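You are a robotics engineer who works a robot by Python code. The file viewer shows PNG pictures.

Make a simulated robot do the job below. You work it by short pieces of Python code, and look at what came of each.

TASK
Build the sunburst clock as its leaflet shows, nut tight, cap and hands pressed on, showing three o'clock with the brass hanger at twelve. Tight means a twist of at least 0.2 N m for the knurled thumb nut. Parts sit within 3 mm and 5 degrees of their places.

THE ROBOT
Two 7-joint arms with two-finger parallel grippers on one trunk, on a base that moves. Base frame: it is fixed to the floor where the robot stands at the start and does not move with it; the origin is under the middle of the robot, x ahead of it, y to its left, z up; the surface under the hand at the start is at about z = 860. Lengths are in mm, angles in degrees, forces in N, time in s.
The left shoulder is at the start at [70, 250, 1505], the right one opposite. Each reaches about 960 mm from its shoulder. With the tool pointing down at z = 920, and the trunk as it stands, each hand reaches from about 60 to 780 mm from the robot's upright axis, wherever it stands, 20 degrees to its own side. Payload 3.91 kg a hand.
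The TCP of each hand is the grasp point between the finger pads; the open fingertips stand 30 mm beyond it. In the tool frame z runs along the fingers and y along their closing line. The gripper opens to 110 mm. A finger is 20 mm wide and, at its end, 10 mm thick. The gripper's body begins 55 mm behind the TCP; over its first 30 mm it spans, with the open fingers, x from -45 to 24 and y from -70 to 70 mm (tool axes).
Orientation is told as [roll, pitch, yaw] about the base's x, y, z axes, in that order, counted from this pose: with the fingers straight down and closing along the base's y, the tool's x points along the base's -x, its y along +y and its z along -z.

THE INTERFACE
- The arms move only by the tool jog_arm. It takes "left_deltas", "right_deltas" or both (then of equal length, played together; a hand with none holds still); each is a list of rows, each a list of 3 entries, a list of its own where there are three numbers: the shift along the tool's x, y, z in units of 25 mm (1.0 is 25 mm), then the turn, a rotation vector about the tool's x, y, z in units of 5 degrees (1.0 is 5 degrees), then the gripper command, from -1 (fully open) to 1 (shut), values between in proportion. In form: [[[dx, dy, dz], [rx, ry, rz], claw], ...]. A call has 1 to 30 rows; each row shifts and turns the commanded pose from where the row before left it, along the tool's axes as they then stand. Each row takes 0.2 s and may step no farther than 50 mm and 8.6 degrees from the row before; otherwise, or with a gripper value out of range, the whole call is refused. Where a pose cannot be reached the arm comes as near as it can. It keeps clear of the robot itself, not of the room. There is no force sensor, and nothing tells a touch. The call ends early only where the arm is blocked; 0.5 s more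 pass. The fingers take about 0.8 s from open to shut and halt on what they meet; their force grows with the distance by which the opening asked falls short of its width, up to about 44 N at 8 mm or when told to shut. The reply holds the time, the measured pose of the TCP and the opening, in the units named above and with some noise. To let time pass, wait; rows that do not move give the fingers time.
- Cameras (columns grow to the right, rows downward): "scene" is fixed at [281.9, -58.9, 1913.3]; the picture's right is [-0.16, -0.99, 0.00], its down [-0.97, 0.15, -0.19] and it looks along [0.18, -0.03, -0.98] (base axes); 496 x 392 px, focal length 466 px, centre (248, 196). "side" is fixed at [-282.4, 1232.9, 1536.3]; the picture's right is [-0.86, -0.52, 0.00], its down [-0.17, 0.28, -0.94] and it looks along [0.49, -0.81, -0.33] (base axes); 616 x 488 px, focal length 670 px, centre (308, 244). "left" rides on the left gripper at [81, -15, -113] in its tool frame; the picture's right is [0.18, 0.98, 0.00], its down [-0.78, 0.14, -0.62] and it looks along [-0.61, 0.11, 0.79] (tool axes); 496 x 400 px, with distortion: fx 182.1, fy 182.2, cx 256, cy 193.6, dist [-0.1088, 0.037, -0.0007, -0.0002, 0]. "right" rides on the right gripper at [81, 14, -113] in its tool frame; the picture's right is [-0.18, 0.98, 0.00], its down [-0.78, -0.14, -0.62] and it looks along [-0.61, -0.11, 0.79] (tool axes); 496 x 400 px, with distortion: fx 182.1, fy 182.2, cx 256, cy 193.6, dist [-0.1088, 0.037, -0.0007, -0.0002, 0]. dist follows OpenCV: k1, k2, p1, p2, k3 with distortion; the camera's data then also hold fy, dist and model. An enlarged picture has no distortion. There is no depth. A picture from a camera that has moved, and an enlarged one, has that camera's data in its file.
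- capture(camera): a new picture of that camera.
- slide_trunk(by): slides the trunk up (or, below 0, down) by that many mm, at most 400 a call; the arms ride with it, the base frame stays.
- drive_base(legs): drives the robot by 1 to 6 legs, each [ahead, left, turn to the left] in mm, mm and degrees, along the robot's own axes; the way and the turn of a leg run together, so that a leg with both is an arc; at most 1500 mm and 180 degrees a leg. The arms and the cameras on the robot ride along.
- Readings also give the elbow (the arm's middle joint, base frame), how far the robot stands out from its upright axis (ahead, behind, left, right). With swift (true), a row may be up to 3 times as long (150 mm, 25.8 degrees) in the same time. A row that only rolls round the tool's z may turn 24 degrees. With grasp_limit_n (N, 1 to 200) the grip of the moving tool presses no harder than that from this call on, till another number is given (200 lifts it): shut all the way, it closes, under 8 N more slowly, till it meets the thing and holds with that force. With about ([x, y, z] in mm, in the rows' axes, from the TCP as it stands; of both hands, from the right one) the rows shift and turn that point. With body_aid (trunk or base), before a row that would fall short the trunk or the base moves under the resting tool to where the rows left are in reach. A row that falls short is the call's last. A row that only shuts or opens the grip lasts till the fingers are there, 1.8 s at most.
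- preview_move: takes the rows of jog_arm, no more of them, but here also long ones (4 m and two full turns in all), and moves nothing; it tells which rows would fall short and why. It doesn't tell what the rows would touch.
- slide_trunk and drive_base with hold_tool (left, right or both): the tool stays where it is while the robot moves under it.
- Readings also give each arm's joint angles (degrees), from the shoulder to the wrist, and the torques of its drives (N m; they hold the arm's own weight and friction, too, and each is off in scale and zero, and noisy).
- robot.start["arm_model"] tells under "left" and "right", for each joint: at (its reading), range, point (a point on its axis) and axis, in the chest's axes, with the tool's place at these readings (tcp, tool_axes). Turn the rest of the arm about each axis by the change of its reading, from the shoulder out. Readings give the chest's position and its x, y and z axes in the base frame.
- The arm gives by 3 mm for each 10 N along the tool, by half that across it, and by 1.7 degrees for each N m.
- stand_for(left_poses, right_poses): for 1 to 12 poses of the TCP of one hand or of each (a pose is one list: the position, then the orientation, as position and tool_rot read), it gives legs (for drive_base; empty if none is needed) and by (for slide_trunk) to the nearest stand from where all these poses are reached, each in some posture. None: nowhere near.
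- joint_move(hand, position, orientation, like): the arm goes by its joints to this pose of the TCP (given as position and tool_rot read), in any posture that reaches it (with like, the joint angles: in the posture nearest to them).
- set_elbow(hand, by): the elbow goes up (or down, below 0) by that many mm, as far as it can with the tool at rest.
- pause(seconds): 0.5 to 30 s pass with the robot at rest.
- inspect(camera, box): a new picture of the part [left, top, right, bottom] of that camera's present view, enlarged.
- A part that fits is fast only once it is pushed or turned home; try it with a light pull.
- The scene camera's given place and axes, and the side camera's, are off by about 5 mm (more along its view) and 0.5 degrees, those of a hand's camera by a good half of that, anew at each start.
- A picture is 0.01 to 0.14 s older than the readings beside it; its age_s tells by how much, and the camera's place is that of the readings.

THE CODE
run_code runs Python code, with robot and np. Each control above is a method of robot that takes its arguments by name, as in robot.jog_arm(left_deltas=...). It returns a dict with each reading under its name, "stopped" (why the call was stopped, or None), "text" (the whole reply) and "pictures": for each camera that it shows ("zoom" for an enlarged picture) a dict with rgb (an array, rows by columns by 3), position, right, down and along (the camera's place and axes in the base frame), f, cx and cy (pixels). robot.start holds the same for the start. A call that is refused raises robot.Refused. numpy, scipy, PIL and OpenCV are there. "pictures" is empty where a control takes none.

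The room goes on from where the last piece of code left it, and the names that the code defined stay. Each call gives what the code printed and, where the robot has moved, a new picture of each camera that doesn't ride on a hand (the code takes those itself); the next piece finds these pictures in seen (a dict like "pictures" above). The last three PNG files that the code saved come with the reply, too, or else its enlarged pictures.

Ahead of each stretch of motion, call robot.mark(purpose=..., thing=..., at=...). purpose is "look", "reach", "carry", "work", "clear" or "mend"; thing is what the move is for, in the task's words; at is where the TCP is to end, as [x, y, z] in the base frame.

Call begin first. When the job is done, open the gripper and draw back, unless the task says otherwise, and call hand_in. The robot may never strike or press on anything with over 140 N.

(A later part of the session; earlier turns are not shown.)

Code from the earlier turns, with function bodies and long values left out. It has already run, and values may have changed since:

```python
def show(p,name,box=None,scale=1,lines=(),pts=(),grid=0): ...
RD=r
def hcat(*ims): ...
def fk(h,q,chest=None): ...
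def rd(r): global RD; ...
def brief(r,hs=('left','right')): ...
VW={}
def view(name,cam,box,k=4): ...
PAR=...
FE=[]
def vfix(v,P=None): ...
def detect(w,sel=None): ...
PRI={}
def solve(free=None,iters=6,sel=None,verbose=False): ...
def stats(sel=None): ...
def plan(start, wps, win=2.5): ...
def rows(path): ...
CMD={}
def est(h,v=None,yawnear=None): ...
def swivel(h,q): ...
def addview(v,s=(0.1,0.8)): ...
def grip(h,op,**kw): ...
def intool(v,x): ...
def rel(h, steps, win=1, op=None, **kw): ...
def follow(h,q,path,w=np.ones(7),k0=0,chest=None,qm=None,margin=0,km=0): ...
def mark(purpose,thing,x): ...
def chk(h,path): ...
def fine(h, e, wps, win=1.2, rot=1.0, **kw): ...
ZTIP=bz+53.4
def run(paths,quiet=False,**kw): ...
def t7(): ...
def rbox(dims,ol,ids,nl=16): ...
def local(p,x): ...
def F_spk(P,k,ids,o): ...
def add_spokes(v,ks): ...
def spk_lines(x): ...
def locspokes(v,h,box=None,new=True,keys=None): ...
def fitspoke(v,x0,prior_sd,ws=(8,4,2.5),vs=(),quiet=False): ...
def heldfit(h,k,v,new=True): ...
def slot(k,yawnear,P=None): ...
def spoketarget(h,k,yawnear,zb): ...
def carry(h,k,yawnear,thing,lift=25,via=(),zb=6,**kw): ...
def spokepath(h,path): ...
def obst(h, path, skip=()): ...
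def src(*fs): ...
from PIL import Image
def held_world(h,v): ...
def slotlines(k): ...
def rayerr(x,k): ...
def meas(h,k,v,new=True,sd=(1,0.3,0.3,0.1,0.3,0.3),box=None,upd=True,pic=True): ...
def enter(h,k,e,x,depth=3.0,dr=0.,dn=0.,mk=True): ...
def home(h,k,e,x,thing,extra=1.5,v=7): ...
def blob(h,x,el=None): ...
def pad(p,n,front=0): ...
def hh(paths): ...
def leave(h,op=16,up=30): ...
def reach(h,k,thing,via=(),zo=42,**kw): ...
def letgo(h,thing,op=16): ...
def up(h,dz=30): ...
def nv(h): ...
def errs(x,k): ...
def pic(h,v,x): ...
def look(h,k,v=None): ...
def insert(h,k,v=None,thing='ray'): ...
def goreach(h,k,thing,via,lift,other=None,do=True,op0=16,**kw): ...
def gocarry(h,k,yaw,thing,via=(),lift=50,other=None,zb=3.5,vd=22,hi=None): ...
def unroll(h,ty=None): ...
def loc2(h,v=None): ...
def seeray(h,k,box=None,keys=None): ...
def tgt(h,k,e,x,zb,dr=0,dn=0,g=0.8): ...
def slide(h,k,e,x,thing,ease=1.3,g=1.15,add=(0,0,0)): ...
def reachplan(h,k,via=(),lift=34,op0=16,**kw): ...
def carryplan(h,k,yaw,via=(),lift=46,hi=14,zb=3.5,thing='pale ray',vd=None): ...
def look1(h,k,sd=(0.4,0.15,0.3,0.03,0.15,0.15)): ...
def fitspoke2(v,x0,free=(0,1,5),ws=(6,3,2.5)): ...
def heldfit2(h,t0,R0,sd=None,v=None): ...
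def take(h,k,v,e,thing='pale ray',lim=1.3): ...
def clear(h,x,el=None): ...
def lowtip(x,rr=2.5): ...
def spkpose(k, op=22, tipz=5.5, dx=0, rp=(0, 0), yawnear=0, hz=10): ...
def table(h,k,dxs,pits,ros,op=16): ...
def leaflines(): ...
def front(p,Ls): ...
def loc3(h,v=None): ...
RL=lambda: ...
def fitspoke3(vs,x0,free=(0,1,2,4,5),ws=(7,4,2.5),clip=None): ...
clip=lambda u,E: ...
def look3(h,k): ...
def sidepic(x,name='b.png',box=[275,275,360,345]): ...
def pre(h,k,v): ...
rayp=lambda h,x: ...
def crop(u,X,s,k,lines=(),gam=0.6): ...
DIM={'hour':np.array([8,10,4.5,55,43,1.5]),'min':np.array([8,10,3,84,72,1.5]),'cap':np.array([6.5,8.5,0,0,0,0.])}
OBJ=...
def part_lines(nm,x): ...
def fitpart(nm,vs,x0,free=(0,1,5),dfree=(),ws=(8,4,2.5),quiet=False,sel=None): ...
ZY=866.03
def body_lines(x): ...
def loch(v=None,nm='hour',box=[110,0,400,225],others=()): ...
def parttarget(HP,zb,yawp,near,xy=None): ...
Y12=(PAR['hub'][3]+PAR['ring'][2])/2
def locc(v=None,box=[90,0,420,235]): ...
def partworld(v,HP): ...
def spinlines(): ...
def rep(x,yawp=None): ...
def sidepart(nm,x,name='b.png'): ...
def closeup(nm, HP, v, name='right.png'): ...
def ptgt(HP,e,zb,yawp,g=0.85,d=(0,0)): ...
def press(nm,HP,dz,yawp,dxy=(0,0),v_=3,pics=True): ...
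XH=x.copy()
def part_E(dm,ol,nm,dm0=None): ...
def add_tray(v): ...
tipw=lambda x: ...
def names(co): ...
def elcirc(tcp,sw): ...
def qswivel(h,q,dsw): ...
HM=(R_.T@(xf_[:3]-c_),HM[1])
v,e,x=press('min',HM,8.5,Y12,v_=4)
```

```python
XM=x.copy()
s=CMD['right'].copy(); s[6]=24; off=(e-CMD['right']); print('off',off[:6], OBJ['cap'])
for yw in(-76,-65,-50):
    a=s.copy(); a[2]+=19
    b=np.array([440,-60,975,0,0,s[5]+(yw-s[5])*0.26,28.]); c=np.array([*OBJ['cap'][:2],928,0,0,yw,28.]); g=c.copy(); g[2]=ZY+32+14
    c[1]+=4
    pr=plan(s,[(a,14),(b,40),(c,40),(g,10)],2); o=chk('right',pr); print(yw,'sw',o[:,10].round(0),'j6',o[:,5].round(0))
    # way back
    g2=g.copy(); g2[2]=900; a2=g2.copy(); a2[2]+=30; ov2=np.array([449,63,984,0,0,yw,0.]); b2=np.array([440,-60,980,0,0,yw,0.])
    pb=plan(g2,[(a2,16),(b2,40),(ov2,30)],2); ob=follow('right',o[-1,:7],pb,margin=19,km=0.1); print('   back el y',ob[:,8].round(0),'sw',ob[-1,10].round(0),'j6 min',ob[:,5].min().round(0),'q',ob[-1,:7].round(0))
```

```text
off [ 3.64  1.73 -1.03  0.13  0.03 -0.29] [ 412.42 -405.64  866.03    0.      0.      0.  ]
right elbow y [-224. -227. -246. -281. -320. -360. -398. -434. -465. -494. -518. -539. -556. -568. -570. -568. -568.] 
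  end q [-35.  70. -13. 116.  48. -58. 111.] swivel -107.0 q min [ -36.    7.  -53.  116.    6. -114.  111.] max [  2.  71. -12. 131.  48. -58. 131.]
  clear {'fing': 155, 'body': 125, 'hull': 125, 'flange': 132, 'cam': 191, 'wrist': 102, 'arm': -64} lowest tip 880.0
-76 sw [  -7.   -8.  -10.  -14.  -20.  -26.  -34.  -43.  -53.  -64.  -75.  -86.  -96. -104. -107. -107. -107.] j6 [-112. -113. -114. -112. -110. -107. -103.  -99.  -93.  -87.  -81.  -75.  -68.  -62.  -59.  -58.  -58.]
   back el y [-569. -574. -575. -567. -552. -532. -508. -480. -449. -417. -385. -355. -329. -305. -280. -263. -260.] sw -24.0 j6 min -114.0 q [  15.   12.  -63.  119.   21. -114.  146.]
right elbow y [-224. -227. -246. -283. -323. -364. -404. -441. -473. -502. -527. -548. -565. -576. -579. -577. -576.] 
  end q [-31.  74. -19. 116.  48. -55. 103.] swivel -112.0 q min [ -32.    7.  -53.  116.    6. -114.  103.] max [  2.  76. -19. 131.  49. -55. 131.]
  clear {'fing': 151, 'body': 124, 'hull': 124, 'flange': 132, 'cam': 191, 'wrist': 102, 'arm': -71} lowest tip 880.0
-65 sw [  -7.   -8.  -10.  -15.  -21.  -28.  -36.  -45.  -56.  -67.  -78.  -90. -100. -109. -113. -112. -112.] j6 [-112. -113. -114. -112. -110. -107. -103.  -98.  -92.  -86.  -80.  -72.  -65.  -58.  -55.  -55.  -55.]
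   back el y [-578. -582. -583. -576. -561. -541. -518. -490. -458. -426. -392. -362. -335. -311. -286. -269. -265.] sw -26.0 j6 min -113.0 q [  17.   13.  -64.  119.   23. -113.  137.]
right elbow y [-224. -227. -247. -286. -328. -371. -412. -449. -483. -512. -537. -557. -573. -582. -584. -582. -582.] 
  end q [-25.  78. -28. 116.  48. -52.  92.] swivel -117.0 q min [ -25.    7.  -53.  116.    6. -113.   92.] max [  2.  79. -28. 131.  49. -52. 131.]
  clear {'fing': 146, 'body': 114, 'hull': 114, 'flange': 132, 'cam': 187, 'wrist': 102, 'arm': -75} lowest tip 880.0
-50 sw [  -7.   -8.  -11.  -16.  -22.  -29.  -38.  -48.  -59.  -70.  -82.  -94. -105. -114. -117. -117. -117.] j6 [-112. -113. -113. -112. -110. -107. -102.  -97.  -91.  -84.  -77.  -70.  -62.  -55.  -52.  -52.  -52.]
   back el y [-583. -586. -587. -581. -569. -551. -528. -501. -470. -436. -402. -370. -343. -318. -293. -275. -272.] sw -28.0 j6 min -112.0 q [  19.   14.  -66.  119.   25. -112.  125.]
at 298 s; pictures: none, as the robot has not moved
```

```python
q_now=np.array(RD['right_joint angles'])
def legs(ym,yw1,yw,xm=450,zm=965):
    a=s.copy(); a[2]+=19
    m=np.array([xm,ym,zm,0,0,yw1,28.]); c=np.array([*OBJ['cap'][:2],928,0,0,yw,28.]); g=c.copy(); g[2]=ZY+32+14; c[1]+=4
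    b=a.copy(); b[1]-=30; b[2]+=2
    return plan(s,[(a,14),(b,25),(m,40)],2), plan(m,[(c,40),(g,10)],2), g
for ym in(-120,-170):
  for yw1,yw in((-76,-76),(-40,-40),(-30,-10)):
    p1,p2,g=legs(ym,yw1,yw)
    for km in(0.1,0):
        o1=follow('right',q_now,p1,margin=19,km=km); out='ym %d yaw %d %d km %.1f | mid sw %.0f el %s |'%(ym,yw1,yw,km,o1[-1,10],o1[-1,7:10].round(0))
        for sw in(0,12):
            q2=qswivel('right',o1[-1,:7],sw-o1[-1,10]); o2=follow('right',q2,p2,margin=19,km=km)
            out+=' set %d (el %s j6 %.0f) -> sw %.0f y %.0f'%(sw,fk('right',q2)[2][3].round(0),q2[5],o2[-1,10],o2[:,8].min())
        print(out)
```

```text
ym -120 yaw -76 -76 km 0.1 | mid sw -37 el [ 217. -401. 1091.] | set 0 (el [ 110. -225. 1047.] j6 -110) -> sw -51 y -372 set 12 (el [  94. -156. 1052.] j6 -109) -> sw -37 y -303
ym -120 yaw -76 -76 km 0.0 | mid sw -30 el [ 191. -374. 1076.] | set 0 (el [ 110. -225. 1047.] j6 -110) -> sw -49 y -360 set 12 (el [  94. -156. 1052.] j6 -109) -> sw -36 y -296
ym -120 yaw -40 -40 km 0.1 | mid sw -48 el [ 266. -440. 1123.] | set 0 (el [ 110. -225. 1047.] j6 -110) -> sw -51 y -372 set 12 (el [  94. -156. 1052.] j6 -109) -> sw -37 y -303
ym -120 yaw -40 -40 km 0.0 | mid sw -42 el [ 239. -421. 1105.] | set 0 (el [ 110. -225. 1047.] j6 -110) -> sw -49 y -360 set 12 (el [  94. -156. 1052.] j6 -109) -> sw -36 y -296
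ym -120 yaw -30 -10 km 0.1 | mid sw -52 el [ 280. -448. 1132.] | set 0 (el [ 110. -225. 1047.] j6 -110) -> sw -60 y -412 set 12 (el [  94. -156. 1052.] j6 -109) -> sw -45 y -342
ym -120 yaw -30 -10 km 0.0 | mid sw -45 el [ 252. -430. 1113.] | set 0 (el [ 110. -225. 1047.] j6 -110) -> sw -58 y -401 set 12 (el [  94. -156. 1052.] j6 -109) -> sw -44 y -337
ym -170 yaw -76 -76 km 0.1 | mid sw -47 el [ 201. -443. 1121.] | set 0 (el [  94. -204. 1051.] j6 -109) -> sw -42 y -326 set 12 (el [  93. -134. 1055.] j6 -109) -> sw -31 y -272
ym -170 yaw -76 -76 km 0.0 | mid sw -40 el [ 174. -413. 1101.] | set 0 (el [  94. -204. 1051.] j6 -109) -> sw -39 y -313 set 12 (el [  93. -134. 1055.] j6 -109) -> sw -27 y -253
ym -170 yaw -40 -40 km 0.1 | mid sw -58 el [ 243. -478. 1153.] | set 0 (el [  94. -204. 1051.] j6 -109) -> sw -42 y -326 set 12 (el [  93. -134. 1055.] j6 -109) -> sw -31 y -272
ym -170 yaw -40 -40 km 0.0 | mid sw -52 el [ 221. -461. 1136.] | set 0 (el [  94. -204. 1051.] j6 -109) -> sw -39 y -313 set 12 (el [  93. -134. 1055.] j6 -109) -> sw -27 y -253
ym -170 yaw -30 -10 km 0.1 | mid sw -61 el [ 256. -486. 1164.] | set 0 (el [  94. -204. 1051.] j6 -109) -> sw -50 y -365 set 12 (el [  93. -134. 1055.] j6 -109) -> sw -38 y -308
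ym -170 yaw -30 -10 km 0.0 | mid sw -55 el [ 233. -470. 1145.] | set 0 (el [  94. -204. 1051.] j6 -109) -> sw -48 y -354 set 12 (el [  93. -134. 1055.] j6 -109) -> sw -35 y -293
at 298 s; pictures: none, as the robot has not moved
```

```python
letgo('right','minute hand',op=24)
s=CMD['right'].copy(); p1,p2,g=legs(-120,s[5],s[5],xm=440,zm=968); o=chk('right',p1)
print(robot.preview_move(right_deltas=rows(p1))['text'][:200])
mark('reach','cap',[*OBJ['cap'][:2],ZY+34])
r=run({'right':p1}); assert r['stopped'] is None
print('swivel',swivel('right',np.array(RD['right_joint angles'])))
u=nv('scene'); view(u,'scene',[122,160,240,280],6); u2=nv('side'); view(u2,'side',[245,275,360,352],6)
Image.fromarray(hcat(show(vfix(u),None,None,1.0,part_lines('min',XM)+part_lines('hour',XH)),show(vfix(u2),None,None,1.5))).save('b.png')
```

```text
opened 23.8
right elbow y [-224. -224. -234. -258. -292. -329. -367. -393. -404.] 
  end q [  -3.   34.  -41.  130.   23. -103.  129.] swivel -36.0 q min [  -3.    7.  -53.  116.    6. -114.  129.] max [   3.   34.  -41.  130.   23. -103.  132.]
  clear {'fing': 237, 'body': 239, 'hull': 239, 'flange': 280, 'cam': 301, 'wrist': 292, 'arm': 105} lowest tip 928.1
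every row is in reach
9 rows
t 300.5 stopped None chest [148.0, 55.1, 1433.0] out [413.0, 290.0, 630.0, 514.0]
  right [441.5, -119.0, 965.8] [-0.2, 0.3, -76.3] op 28.1 q [-7.2, 28.7, -35.4, 129.7, 19.4, -105.3, 122.7] el [188.4, -377.6, 1078.7] tq [2.45, 1.83, 3.01, 5.01, 0.01, -0.01, 0.05]
swivel -29.018034081495365
at 301 s; pictures: scene, side, b.png
```

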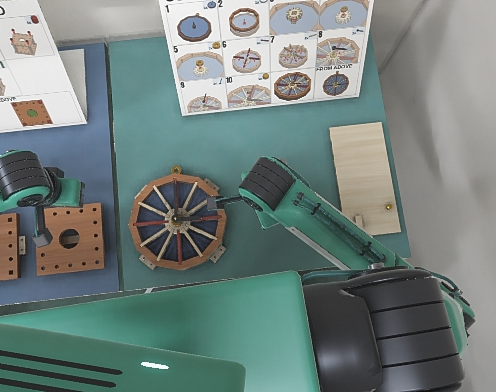

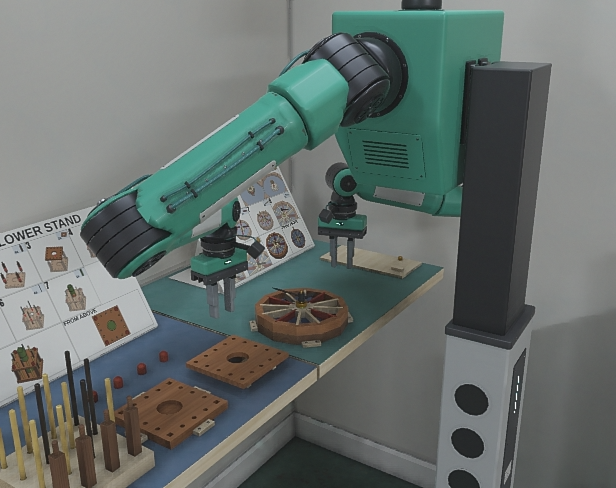

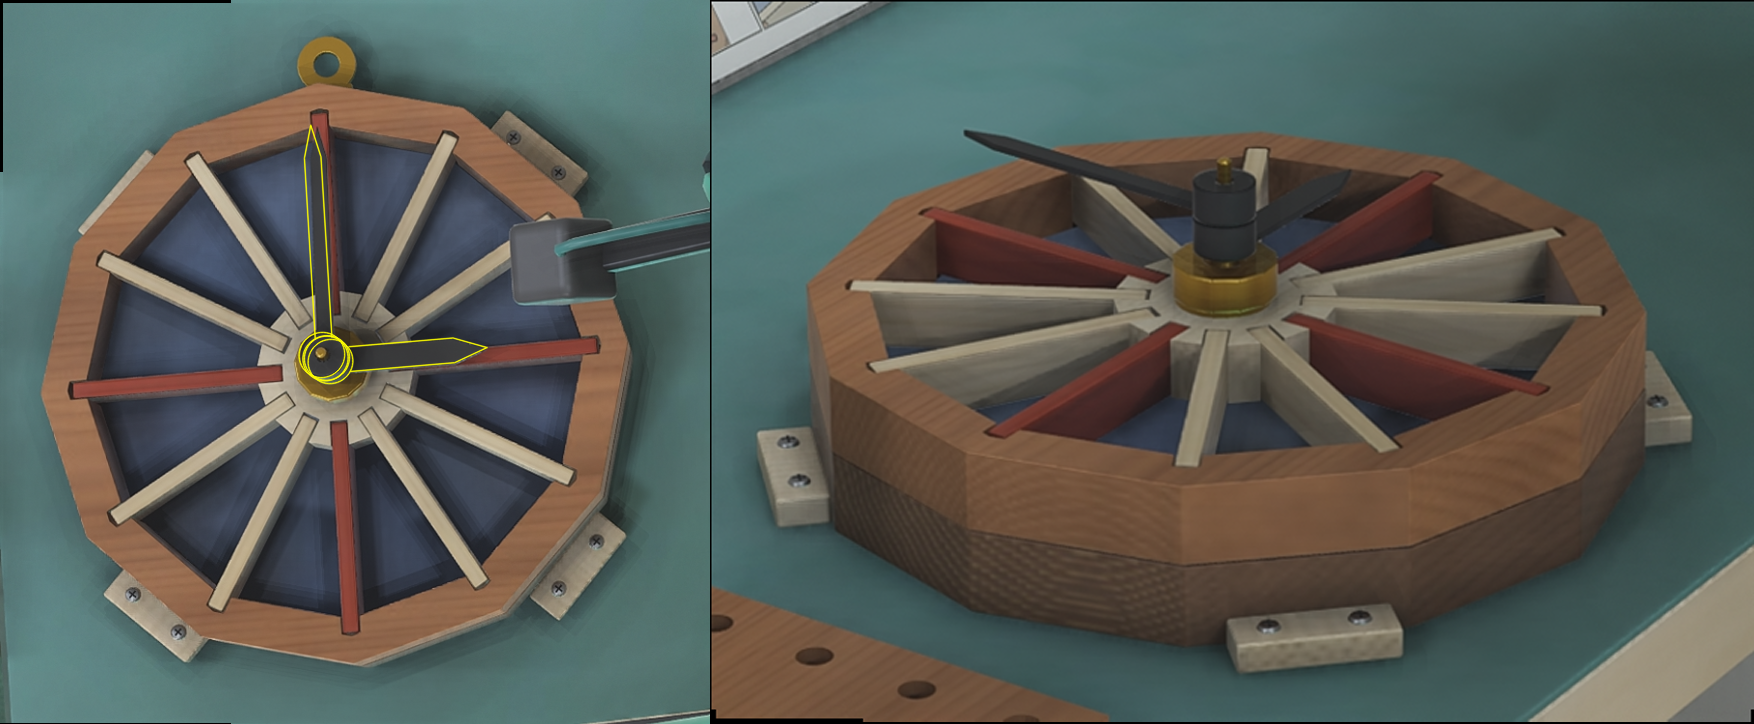

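```python
uc=nv('scene'); view(uc,'scene',[345,180,410,245],6); us=nv('side'); view(us,'side',[375,245,430,285],6)
xc,_=fitpart('cap',[uc,us],OBJ['cap'].copy(),free=(0,1),ws=(6,4,2.5)); print(OBJ['cap'],xc)
Image.fromarray(hcat(show(vfix(uc),None,None,2,part_lines('cap',xc)),show(vfix(us),None,None,3,part_lines('cap',xc)))).save('b.png')
print(PAR.get('tray'))
```

```text
n [46, 24] of [46, 24] mad px 0.18
[ 412.42 -405.64  866.03    0.      0.      0.  ] [ 412.38 -405.61  866.03    0.      0.      0.  ]
[ 485.48 -365.21   -2.22  866.03  258.96  123.33]
at 301 s; pictures: none, as the robot has not moved
```

```python
Image.fromarray(hcat(show(vfix(uc),None,None,2,part_lines('cap',xc)),show(vfix(us),None,None,3,part_lines('cap',xc)))).save('b2.png')
r=rd(robot.set_elbow(hand='right',by=-45)); brief(r,('right',)); print('swivel',swivel('right',np.array(RD['right_joint angles'])))
CMD['right'][:6]=0.5*(CMD['right'][:6]+np.r_[RD['right_position'],RD['right_tool_rot']])
s=CMD['right'].copy(); c=np.array([*OBJ['cap'][:2],940,0,0,s[5],28.]); g=c.copy(); g[2]=ZY+32+15; c[1]+=3
p2=plan(s,[(c,40),(g,11)],2); o=chk('right',p2); print(o[:,10].round(0)); print(np.round(p2[:,:3]))
print(robot.preview_move(right_deltas=rows(p2))['text'][:200])
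```

```text
t 301.4 stopped None chest [147.8, 57.4, 1432.1] out [413.0, 290.0, 631.0, 435.0]
  right [442.3, -117.9, 966.7] [-0.2, 0.5, -76.3] op 28.1 q [-14.4, 17.3, -24.9, 129.7, 10.0, -108.8, 108.3] el [138.3, -307.3, 1057.3] tq [1.11, 0.04, 1.43, 5.48, 0.0, -0.02, 0.09]
swivel -14.027932452160078
right elbow y [-313. -337. -367. -394. -416. -434. -448. -458. -461. -460. -458. -457.] 
  end q [-36.  41.  10. 117.  39. -80.  87.] swivel -71.0 q min [ -37.   19.  -24.  117.   11. -108.   87.] max [-15.  42.  11. 131.  40. -80. 108.]
  clear {'fing': 155, 'body': 125, 'hull': 125, 'flange': 132, 'cam': 191, 'wrist': 102, 'arm': 41} lowest tip 881.0
[-16. -22. -31. -40. -49. -57. -63. -68. -70. -71. -71. -71.]
[[ 441. -119.  967.]
 [ 440. -128.  966.]
 [ 437. -156.  964.]
 [ 434. -194.  960.]
 [ 430. -232.  956.]
 [ 426. -271.  953.]
 [ 422. -309.  949.]
 [ 418. -348.  945.]
 [ 414. -383.  941.]
 [ 413. -401.  934.]
 [ 412. -404.  923.]
 [ 412. -405.  916.]
 [ 412. -406.  913.]]
every row is in reach
at 301 s; pictures: scene, side
```

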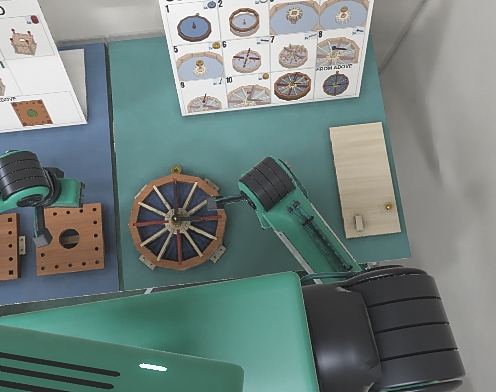

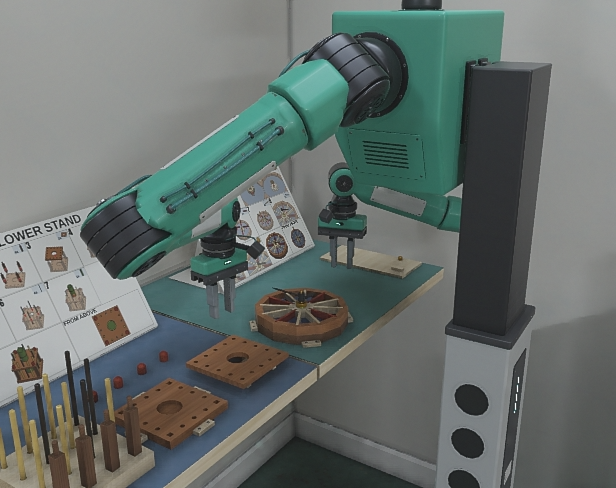

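```python
YC=-100.
c[5]=g[5]=YC
p2=plan(s,[(c,40),(g,11)],2); o=chk('right',p2); print(o[:,10].round(0))
o0=follow('right',RD['right_joint angles'],p2); print(o0[:,8].round(0))
t_=robot.preview_move(right_deltas=rows(p2))['text']; print(t_[:200])
assert o[:,8].min()>-440 and o[:,8].max()<-200 and 'every row' in t_
r=run({'right':p2}); assert r['stopped'] is None
print('swivel',swivel('right',np.array(RD['right_joint angles'])))
v,e=loch(nm='cap',box=[90,0,420,260])
```

```text
right elbow y [-312. -331. -354. -374. -390. -401. -409. -415. -416. -414. -413. -412.] 
  end q [-34.  33.  14. 117.  35. -86. 103.] swivel -60.0 q min [ -34.   19.  -24.  117.   11. -108.  103.] max [-15.  33.  16. 131.  36. -86. 110.]
  clear {'fing': 159, 'body': 126, 'hull': 126, 'flange': 132, 'cam': 187, 'wrist': 102, 'arm': 86} lowest tip 881.0
[-16. -21. -29. -36. -44. -50. -55. -58. -60. -60. -60. -60.]
[-308. -323. -342. -358. -371. -381. -389. -395. -397. -395. -394. -393.]
every row is in reach
12 rows
t 304.3 stopped None chest [147.0, 55.1, 1434.4] out [413.0, 290.0, 629.0, 526.0]
  right [410.6, -407.1, 915.2] [0.1, 0.2, -100.1] op 28.1 q [-33.5, 29.2, 16.8, 117.2, 33.4, -87.9, 100.0] el [39.3, -396.5, 1135.4] tq [-2.9, 7.75, 5.98, 4.37, 0.08, 0.13, 0.03]
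swivel -56.373565722157004
197right e [ 411.84 -405.67  913.17   -0.     -0.01  -99.97   28.  ] sd [0.06 0.04 0.02 0.05 0.07 0.06] e-cmd [-0.58 -0.03  0.14 -0.   -0.01  0.03]
197right [('tray', 76, 0.3), ('cap', 40, 1.65)]
 in tool [ 0.14  0.57 47.14] tips over tray 15.143484123294911
at 304 s; pictures: scene, side, right.png
```

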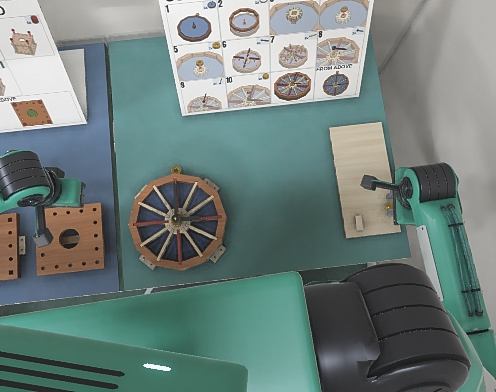

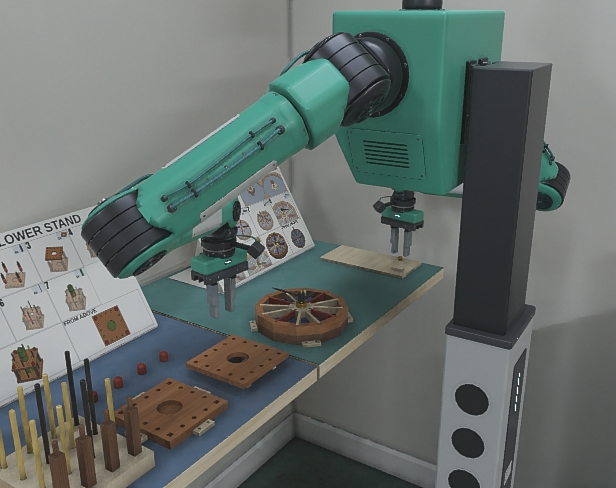

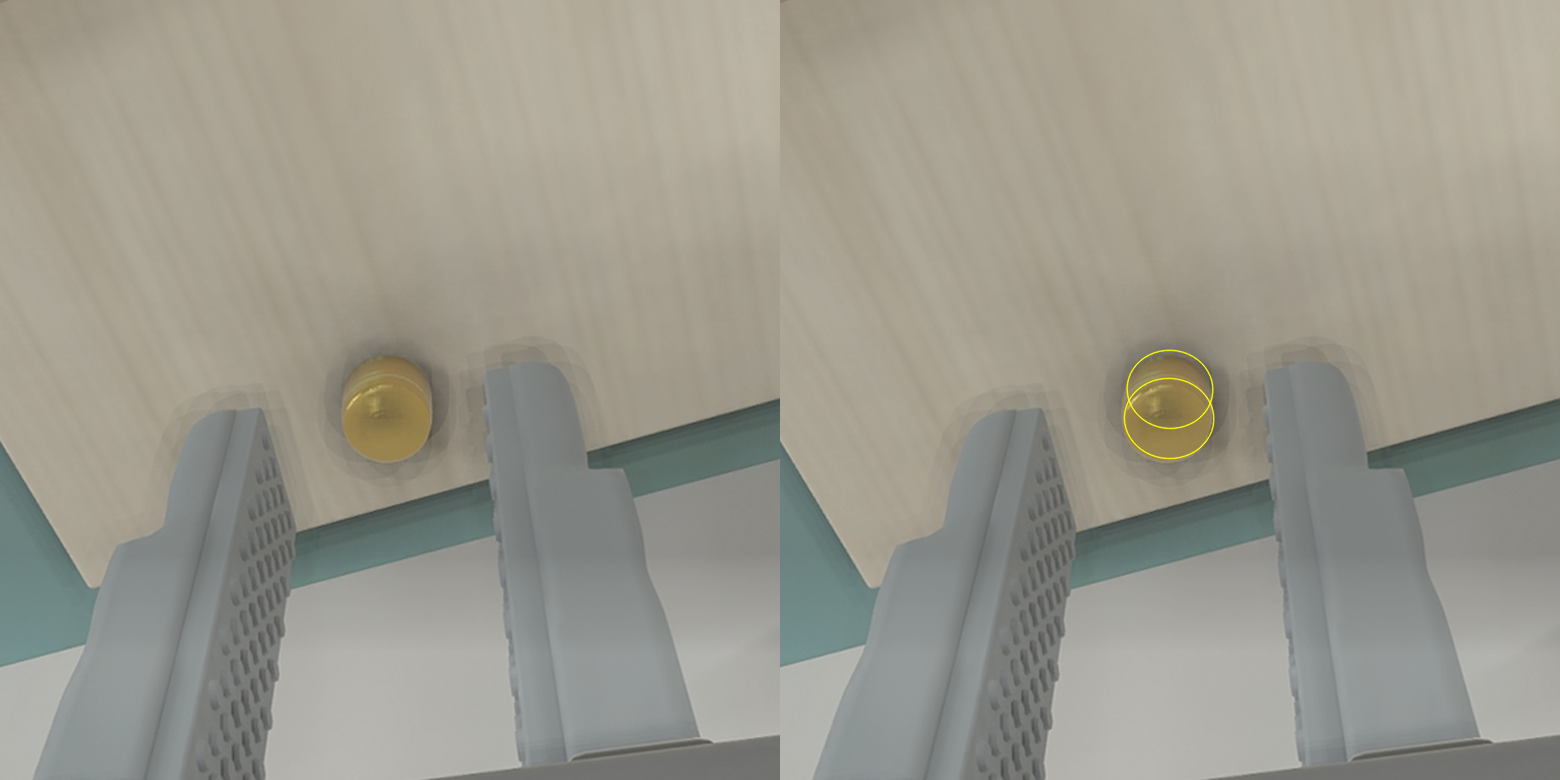

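```python
u=nv('right'); view(u,'right',[215,125,280,185],6); VW[u]['rd']=VW[v]['rd']
for kx in('position','right','down','along'): VW[u][kx]=VW[v][kx].copy()
PAR['d'+u]=PAR['d'+v].copy()
us2=nv('side'); view(us2,'side',[385,240,420,280],6)
xc,dc=fitpart('cap',[u],OBJ['cap'].copy(),free=(0,1),dfree=(0,1),ws=(8,4,2.5)); print(xc,dc)
Image.fromarray(hcat(crop(u,xc[:3]+[0,0,4],70,5),crop(u,xc[:3]+[0,0,4],70,5,part_lines('cap',xc)),crop(us,xc[:3]+[0,0,4],35,6))).save('right.png')
```

```text
n [46] of [46] mad px 0.4
[ 411.75 -406.34  866.03    0.      0.      0.  ] [6.31 8.3  0.   0.   0.   0.  ]
at 304 s; pictures: right.png
```

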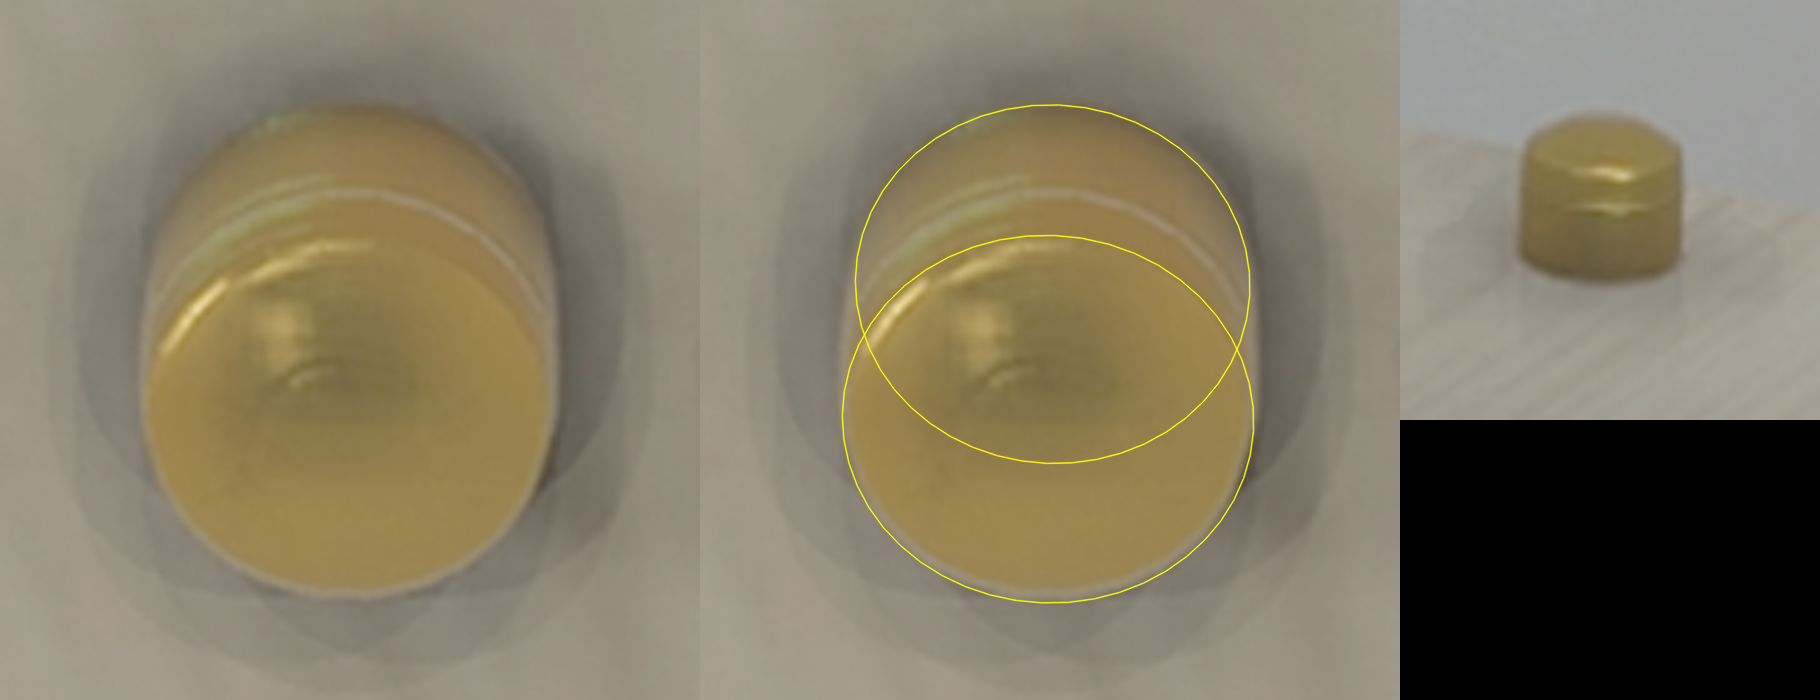

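```python
OBJ['cap']=xc.copy(); DIM['cap']=dc.copy()
t=np.array([*xc[:2],ZY+32+2.3,0,0,YC,20.]); print(t,e)
r=fine('right',e,[(t,5)],win=1.2); assert r['stopped'] is None
v,e=loch(nm='cap',box=[90,0,420,260])
```

```text
[ 411.75 -406.34  900.33    0.      0.   -100.     20.  ] [ 411.84 -405.67  913.17   -0.     -0.01  -99.97   28.  ]
4 rows
t 306.4 stopped None chest [146.9, 55.1, 1434.4] out [413.0, 290.0, 629.0, 522.0]
  right [411.7, -406.8, 899.5] [0.1, 0.2, -100.1] op 19.6 q [-33.0, 28.5, 15.8, 115.1, 32.4, -86.2, 99.3] el [39.6, -390.8, 1130.9] tq [-2.03, 7.04, 5.5, 4.57, -0.02, 0.12, 0.09]
200right e [ 412.18 -405.49  898.67    0.14   -0.04 -100.     20.  ] sd [0.05 0.03 0.02 0.03 0.05 0.05] e-cmd [-0.16  0.82 -1.52  0.14 -0.05  0.03]
200right [('tray', 73, 0.17), ('cap', 46, 0.33)]
 in tool [-0.89 -0.35 32.64] tips over tray 0.6413429431955819
at 306 s; pictures: scene, side, right.png
```

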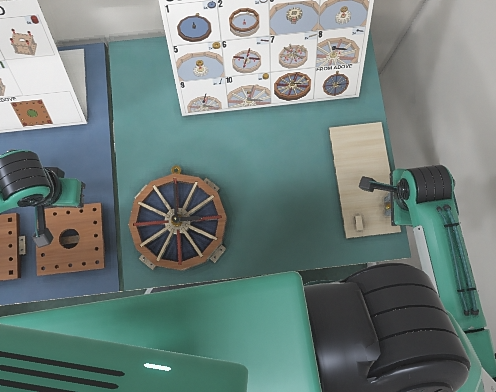

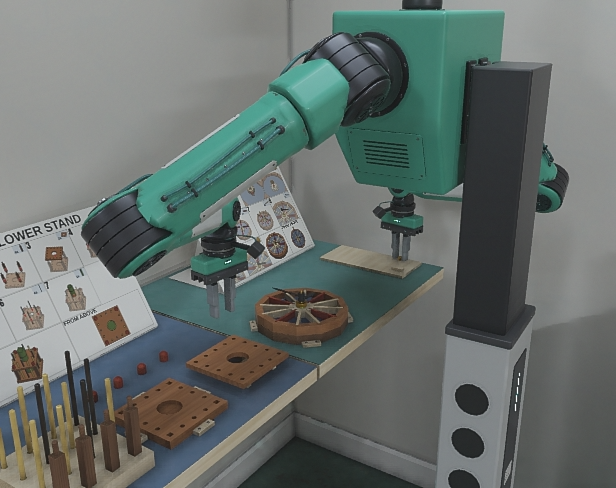

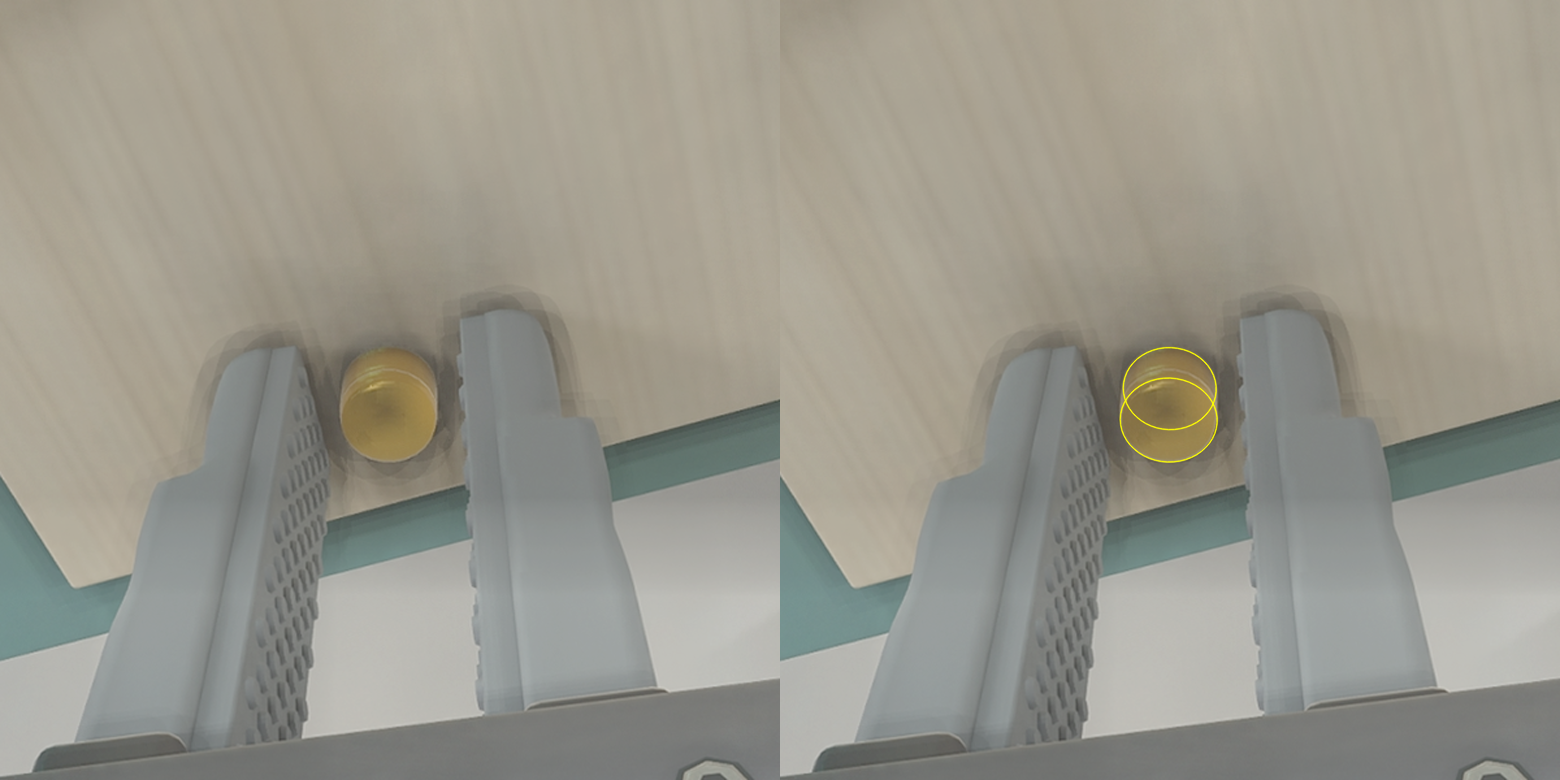

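```python
r=rel('right',[([-0.2,-0.5,1.2],2)],win=0.6,quiet=True); assert r['stopped'] is None
v,e=loch(nm='cap',box=[90,0,420,260]); print(RD['right_position'])
```

```text
201right e [ 411.96 -405.51  901.23    0.13   -0.02 -100.02   20.  ] sd [0.05 0.03 0.02 0.03 0.05 0.05] e-cmd [-0.18  1.3  -0.16  0.13 -0.03  0.01]
201right [('tray', 74, 0.19), ('cap', 46, 0.37)]
 in tool [-0.84 -0.13 35.2 ] tips over tray 3.1963773140063267
[411.0, -406.4, 903.6]
at 307 s; pictures: scene, side, right.png
```

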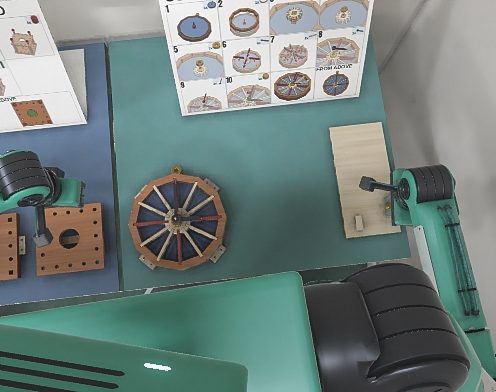

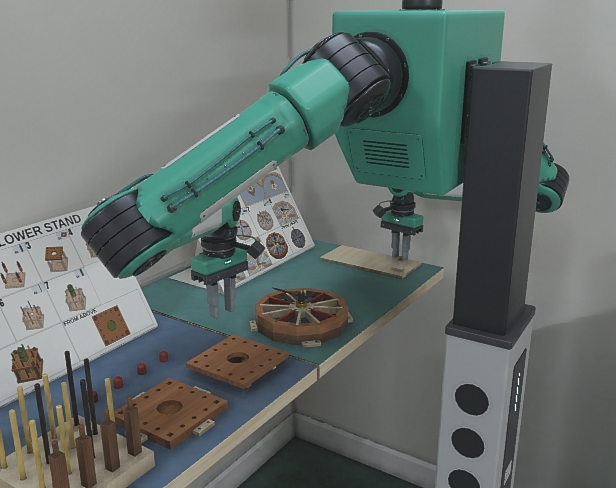

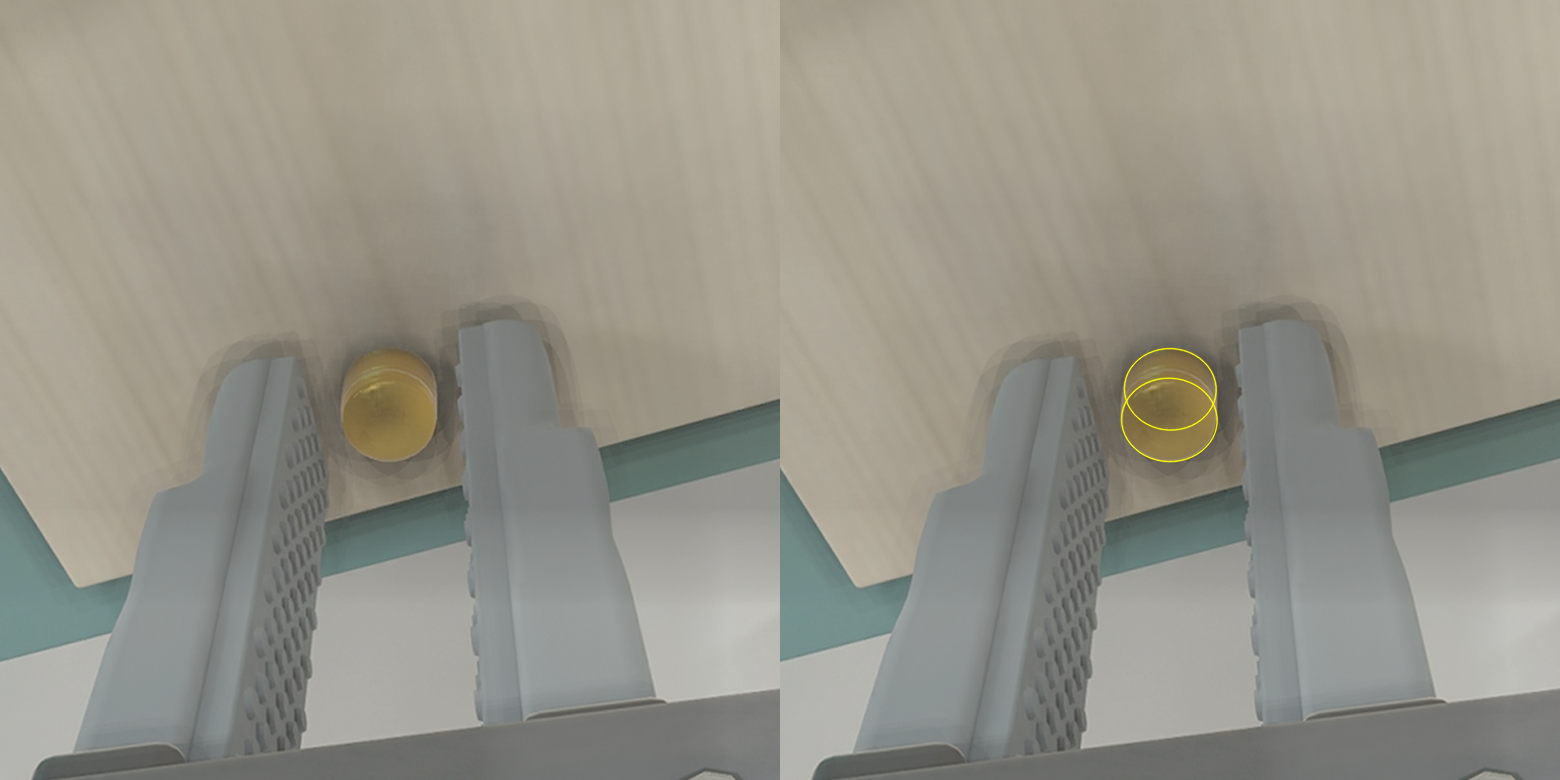

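```python
r=grip('right',0); print(r['right_opening'],r['stopped'])
v=nv('right'); view(v,'right',[90,0,420,260],5)
FE[:]=[f for f in FE if f['v']!=v]; addview(v); PRI['d'+v]=(PRI['d'+v][0],np.repeat([0.12,1.2],3)); add_tray(v)
for w in(14,7,4,2.5): detect(w,lambda f:f['v']==v); solve(['d'+v],4)
e=est('right',v); print(e,solve.sd['d'+v]); stats(lambda f:f['v']==v)
u=nv('right'); view(u,'right',[205,125,290,200],6); VW[u]['rd']=VW[v]['rd']
for kx in('position','right','down','along'): VW[u][kx]=VW[v][kx].copy()
PAR['d'+u]=PAR['d'+v].copy()
xc2,_=fitpart('cap',[u],OBJ['cap'].copy(),free=(0,1),ws=(8,4,2.5)); print(xc2,intool(u,xc2))
Image.fromarray(hcat(crop(u,xc2[:3],120,3),crop(u,xc2[:3],120,3,part_lines('cap',xc2)))).save('right.png')
```

```text
11.7 None
[ 412.26 -405.06  901.39    0.04    0.11 -100.15    0.  ] [0.06 0.05 0.03 0.08 0.06 0.06]
202right [('tray', 66, 0.06)]
n [16] of [16] mad px 0.35
[ 411.88 -406.08  866.03    0.      0.      0.  ] (array([-1.13, -0.22, 35.36]), array([[ 0.18,  0.98,  0.  ],
       [ 0.98, -0.18,  0.  ],
       [ 0.  ,  0.  , -1.  ]]))
at 308 s; pictures: scene, side, right.png
```

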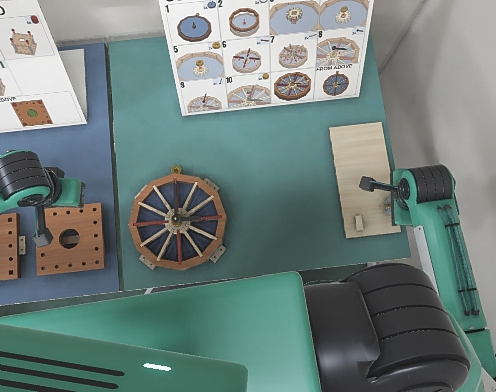

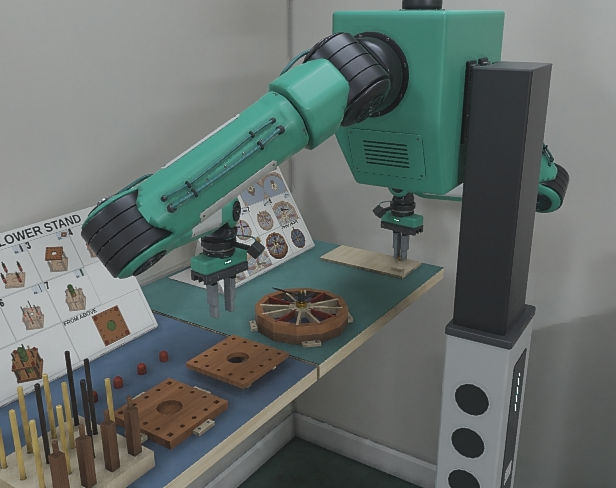

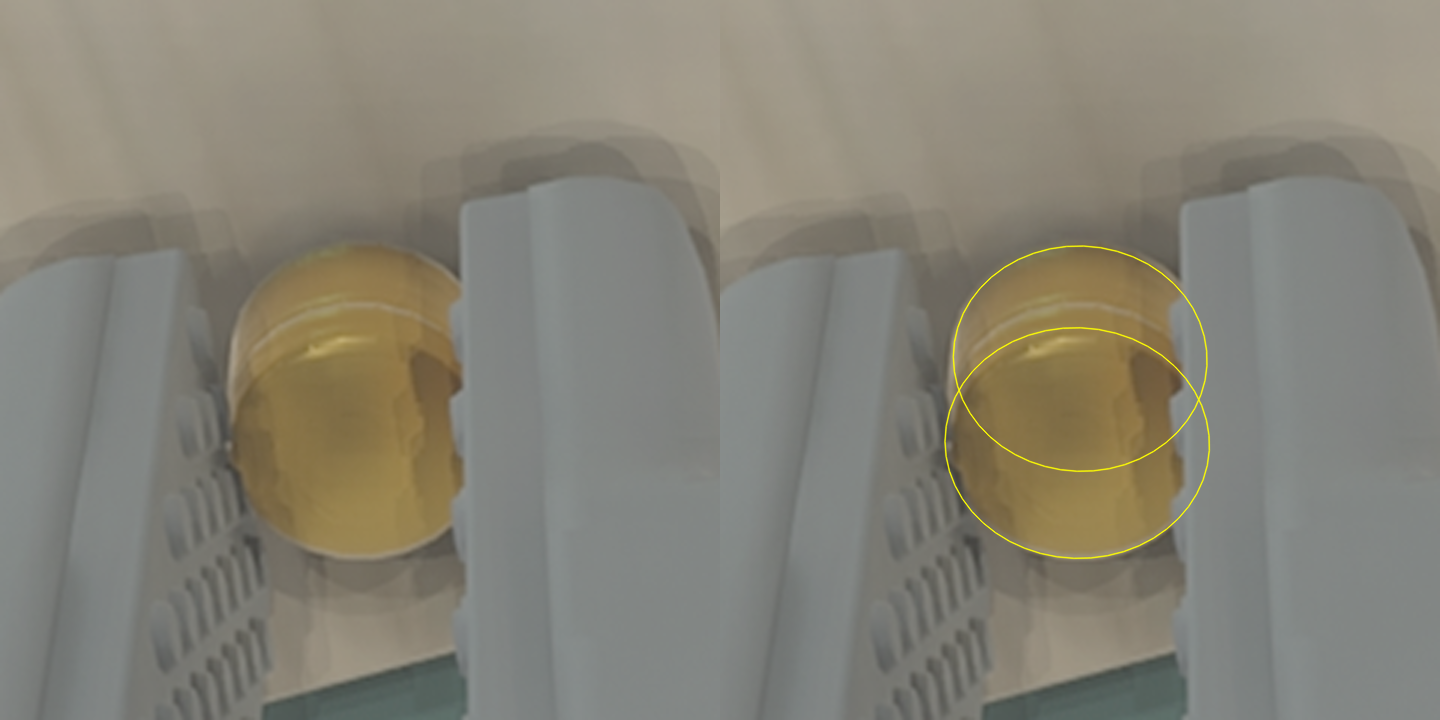

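```python
HC=(intool(u,xc2)[0]+[0.22,0,-0.6],np.array([[-1.,0,0],[0,1,0],[0,0,-1.]])); print(HC[0])
Rrel=intool(u,np.r_[xc2[:3],0,0,e[5]])[1]; print(Rrel.round(4)); HC=(HC[0],Rrel)
s=CMD['right'].copy(); q_now=np.array(RD['right_joint angles'])
for yw in(-45,-20,10,30):
    TC=parttarget(HC,ZTIP+5.5,yw,yw); a=s.copy(); a[2]+=40; a[1]+=3
    m=np.array([440,-80,984,0,0,s[5]+(yw-s[5])*0.7,0.]); ov=TC.copy(); ov[2]=985
    pr=plan(s,[(a,16),(m,42),(ov,36),(TC,6)],2)
    for km in(0.1,0):
        o=follow('right',q_now,pr,margin=19,km=km); print(yw,km,'n',len(pr),'el y min %.0f end %.0f sw end %.0f j6 min %.0f'%(o[:,8].min(),o[-1,8],o[-1,10],o[:,5].min()),o[-1,:7].round(0))
print(TC)
```

```text
[-0.91 -0.22 34.76]
[[-1.  0.  0.]
 [ 0.  1.  0.]
 [-0.  0. -1.]]
-45 0.1 n 19 el y min -397 end -234 sw end -12 j6 min -115 [   6.    8.  -56.  117.   11. -114.  105.]
-45 0 n 19 el y min -397 end -208 sw end -4 j6 min -116 [   1.    4.  -51.  117.    4. -115.   97.]
-20 0.1 n 19 el y min -400 end -260 sw end -21 j6 min -114 [  13.   12.  -62.  117.   18. -112.   88.]
-20 0 n 19 el y min -400 end -232 sw end -11 j6 min -115 [   6.    8.  -55.  117.   10. -114.   79.]
10 0.1 n 22 el y min -413 end -282 sw end -31 j6 min -111 [  20.   15.  -70.  117.   26. -109.   67.]
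10 0 n 22 el y min -413 end -255 sw end -19 j6 min -113 [  11.   11.  -61.  117.   17. -112.   56.]
30 0.1 n 24 el y min -423 end -292 sw end -37 j6 min -109 [  25.   17.  -74.  117.   30. -106.   52.]
30 0 n 24 el y min -423 end -267 sw end -24 j6 min -112 [  15.   13.  -64.  117.   21. -111.   41.]
[448.01  62.56 978.78   0.04   0.11  30.     0.  ]
at 308 s; pictures: none, as the robot has not moved
```

```python
YCAP=-35.
TC=parttarget(HC,ZTIP+5.5,YCAP,YCAP); a=s.copy(); a[2]+=40; a[1]+=3
m=np.array([435,-130,960,0,0,-60,0.]); ov=TC.copy(); ov[2]=984; ov[1]-=8
p1=plan(s,[(a,16),(m,42)],2); o=chk('right',p1); o0=follow('right',q_now,p1); print(o0[:,8].round(0),o0[:,5].round(0))
assert o[:,8].min()>-430 and o0[:,8].max()<-220 and o0[:,5].min()>-112
assert 'every row' in robot.preview_move(right_deltas=rows(p1))['text']
mark('carry','cap',parttarget(HC,933,YCAP,YCAP))
r=run({'right':p1}); assert r['stopped'] is None and r['right_opening']>10
b=np.array([445,0,982,0,0,-43,0.])
p2=plan(CMD['right'],[(b,38),(ov,30),(TC,6)],2); o=chk('right',p2); hh({'right':p2}); print(p2[:,:3].round(0))
r=run({'right':p2}); assert r['stopped'] is None
v,e=locc(); x=partworld(v,HC); rep(x); closeup('cap',HC,v); sidepart('cap',x)
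```

```text
right elbow y [-392. -394. -397. -398. -396. -392. -385. -377. -364. -353. -350.] 
  end q [ -14.   24.  -29.  130.   15. -106.   98.] swivel -23.0 q min [ -34.   24.  -29.  116.   15. -106.   98.] max [-14.  30.  18. 131.  34. -87. 101.]
  clear {'fing': 160, 'body': 126, 'hull': 126, 'flange': 131, 'cam': 186, 'wrist': 101, 'arm': 104} lowest tip 869.4
[-392. -394. -397. -398. -396. -392. -385. -374. -359. -345. -339.] [ -87.  -89.  -91.  -92.  -94.  -96.  -98. -101. -103. -105. -106.]
11 rows
t 310.6 stopped None chest [147.9, 54.8, 1434.1] out [413.0, 290.0, 630.0, 472.0]
  right [433.9, -130.1, 961.6] [0.3, -0.1, -60.0] op 11.7 q [-15.0, 22.3, -26.8, 130.1, 12.5, -105.4, 95.8] el [134.9, -338.3, 1070.3] tq [0.14, 1.38, 2.58, 5.95, 0.09, 0.13, 0.01]
right elbow y [-336. -323. -302. -280. -259. -241. -232. -231. -233.] 
  end q [   6.    8.  -55.  117.   10. -114.   94.] swivel -12.0 q min [ -14.    8.  -55.  117.    9. -115.   93.] max [   6.   22.  -29.  130.   13. -107.   96.]
  clear {'fing': 250, 'body': 241, 'hull': 241, 'flange': 281, 'cam': 314, 'wrist': 293, 'arm': 171} lowest tip 928.0
hand to hand [221 198 169 142 115  87  72  67  66]
[[ 435. -130.  960.]
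 [ 436. -121.  962.]
 [ 438.  -94.  966.]
 [ 441.  -57.  972.]
 [ 443.  -20.  978.]
 [ 446.   13.  982.]
 [ 447.   41.  983.]
 [ 448.   57.  982.]
 [ 448.   62.  980.]
 [ 448.   63.  979.]]
9 rows
t 313.2 stopped None chest [146.8, 57.5, 1434.0] out [413.0, 290.0, 631.0, 351.0]
  right [448.4, 63.6, 978.4] [0.0, 0.2, -35.2] op 11.7 q [1.5, 5.1, -51.4, 117.4, 4.8, -114.2, 88.7] el [234.3, -216.3, 1033.2] tq [3.4, -7.23, 1.06, 5.7, 0.05, 0.13, 0.04]
204right e [447.9   63.63 977.69  -0.01  -0.02 -35.21] sd [0.05 0.05 0.05 0.1  0.09 0.04] e-cmd [-0.36  0.17 -1.08] tq [3.4, -7.23, 1.06, 5.7, 0.05, 0.13, 0.04] 204right [('ringo', 75, 0.08), ('hub', 27, 0.21)]
  off axis [-0.31  0.1 ] bottom z 942.94 tilt [-0.08  0.11]
at 313 s; pictures: scene, side, right.png, b.png
```

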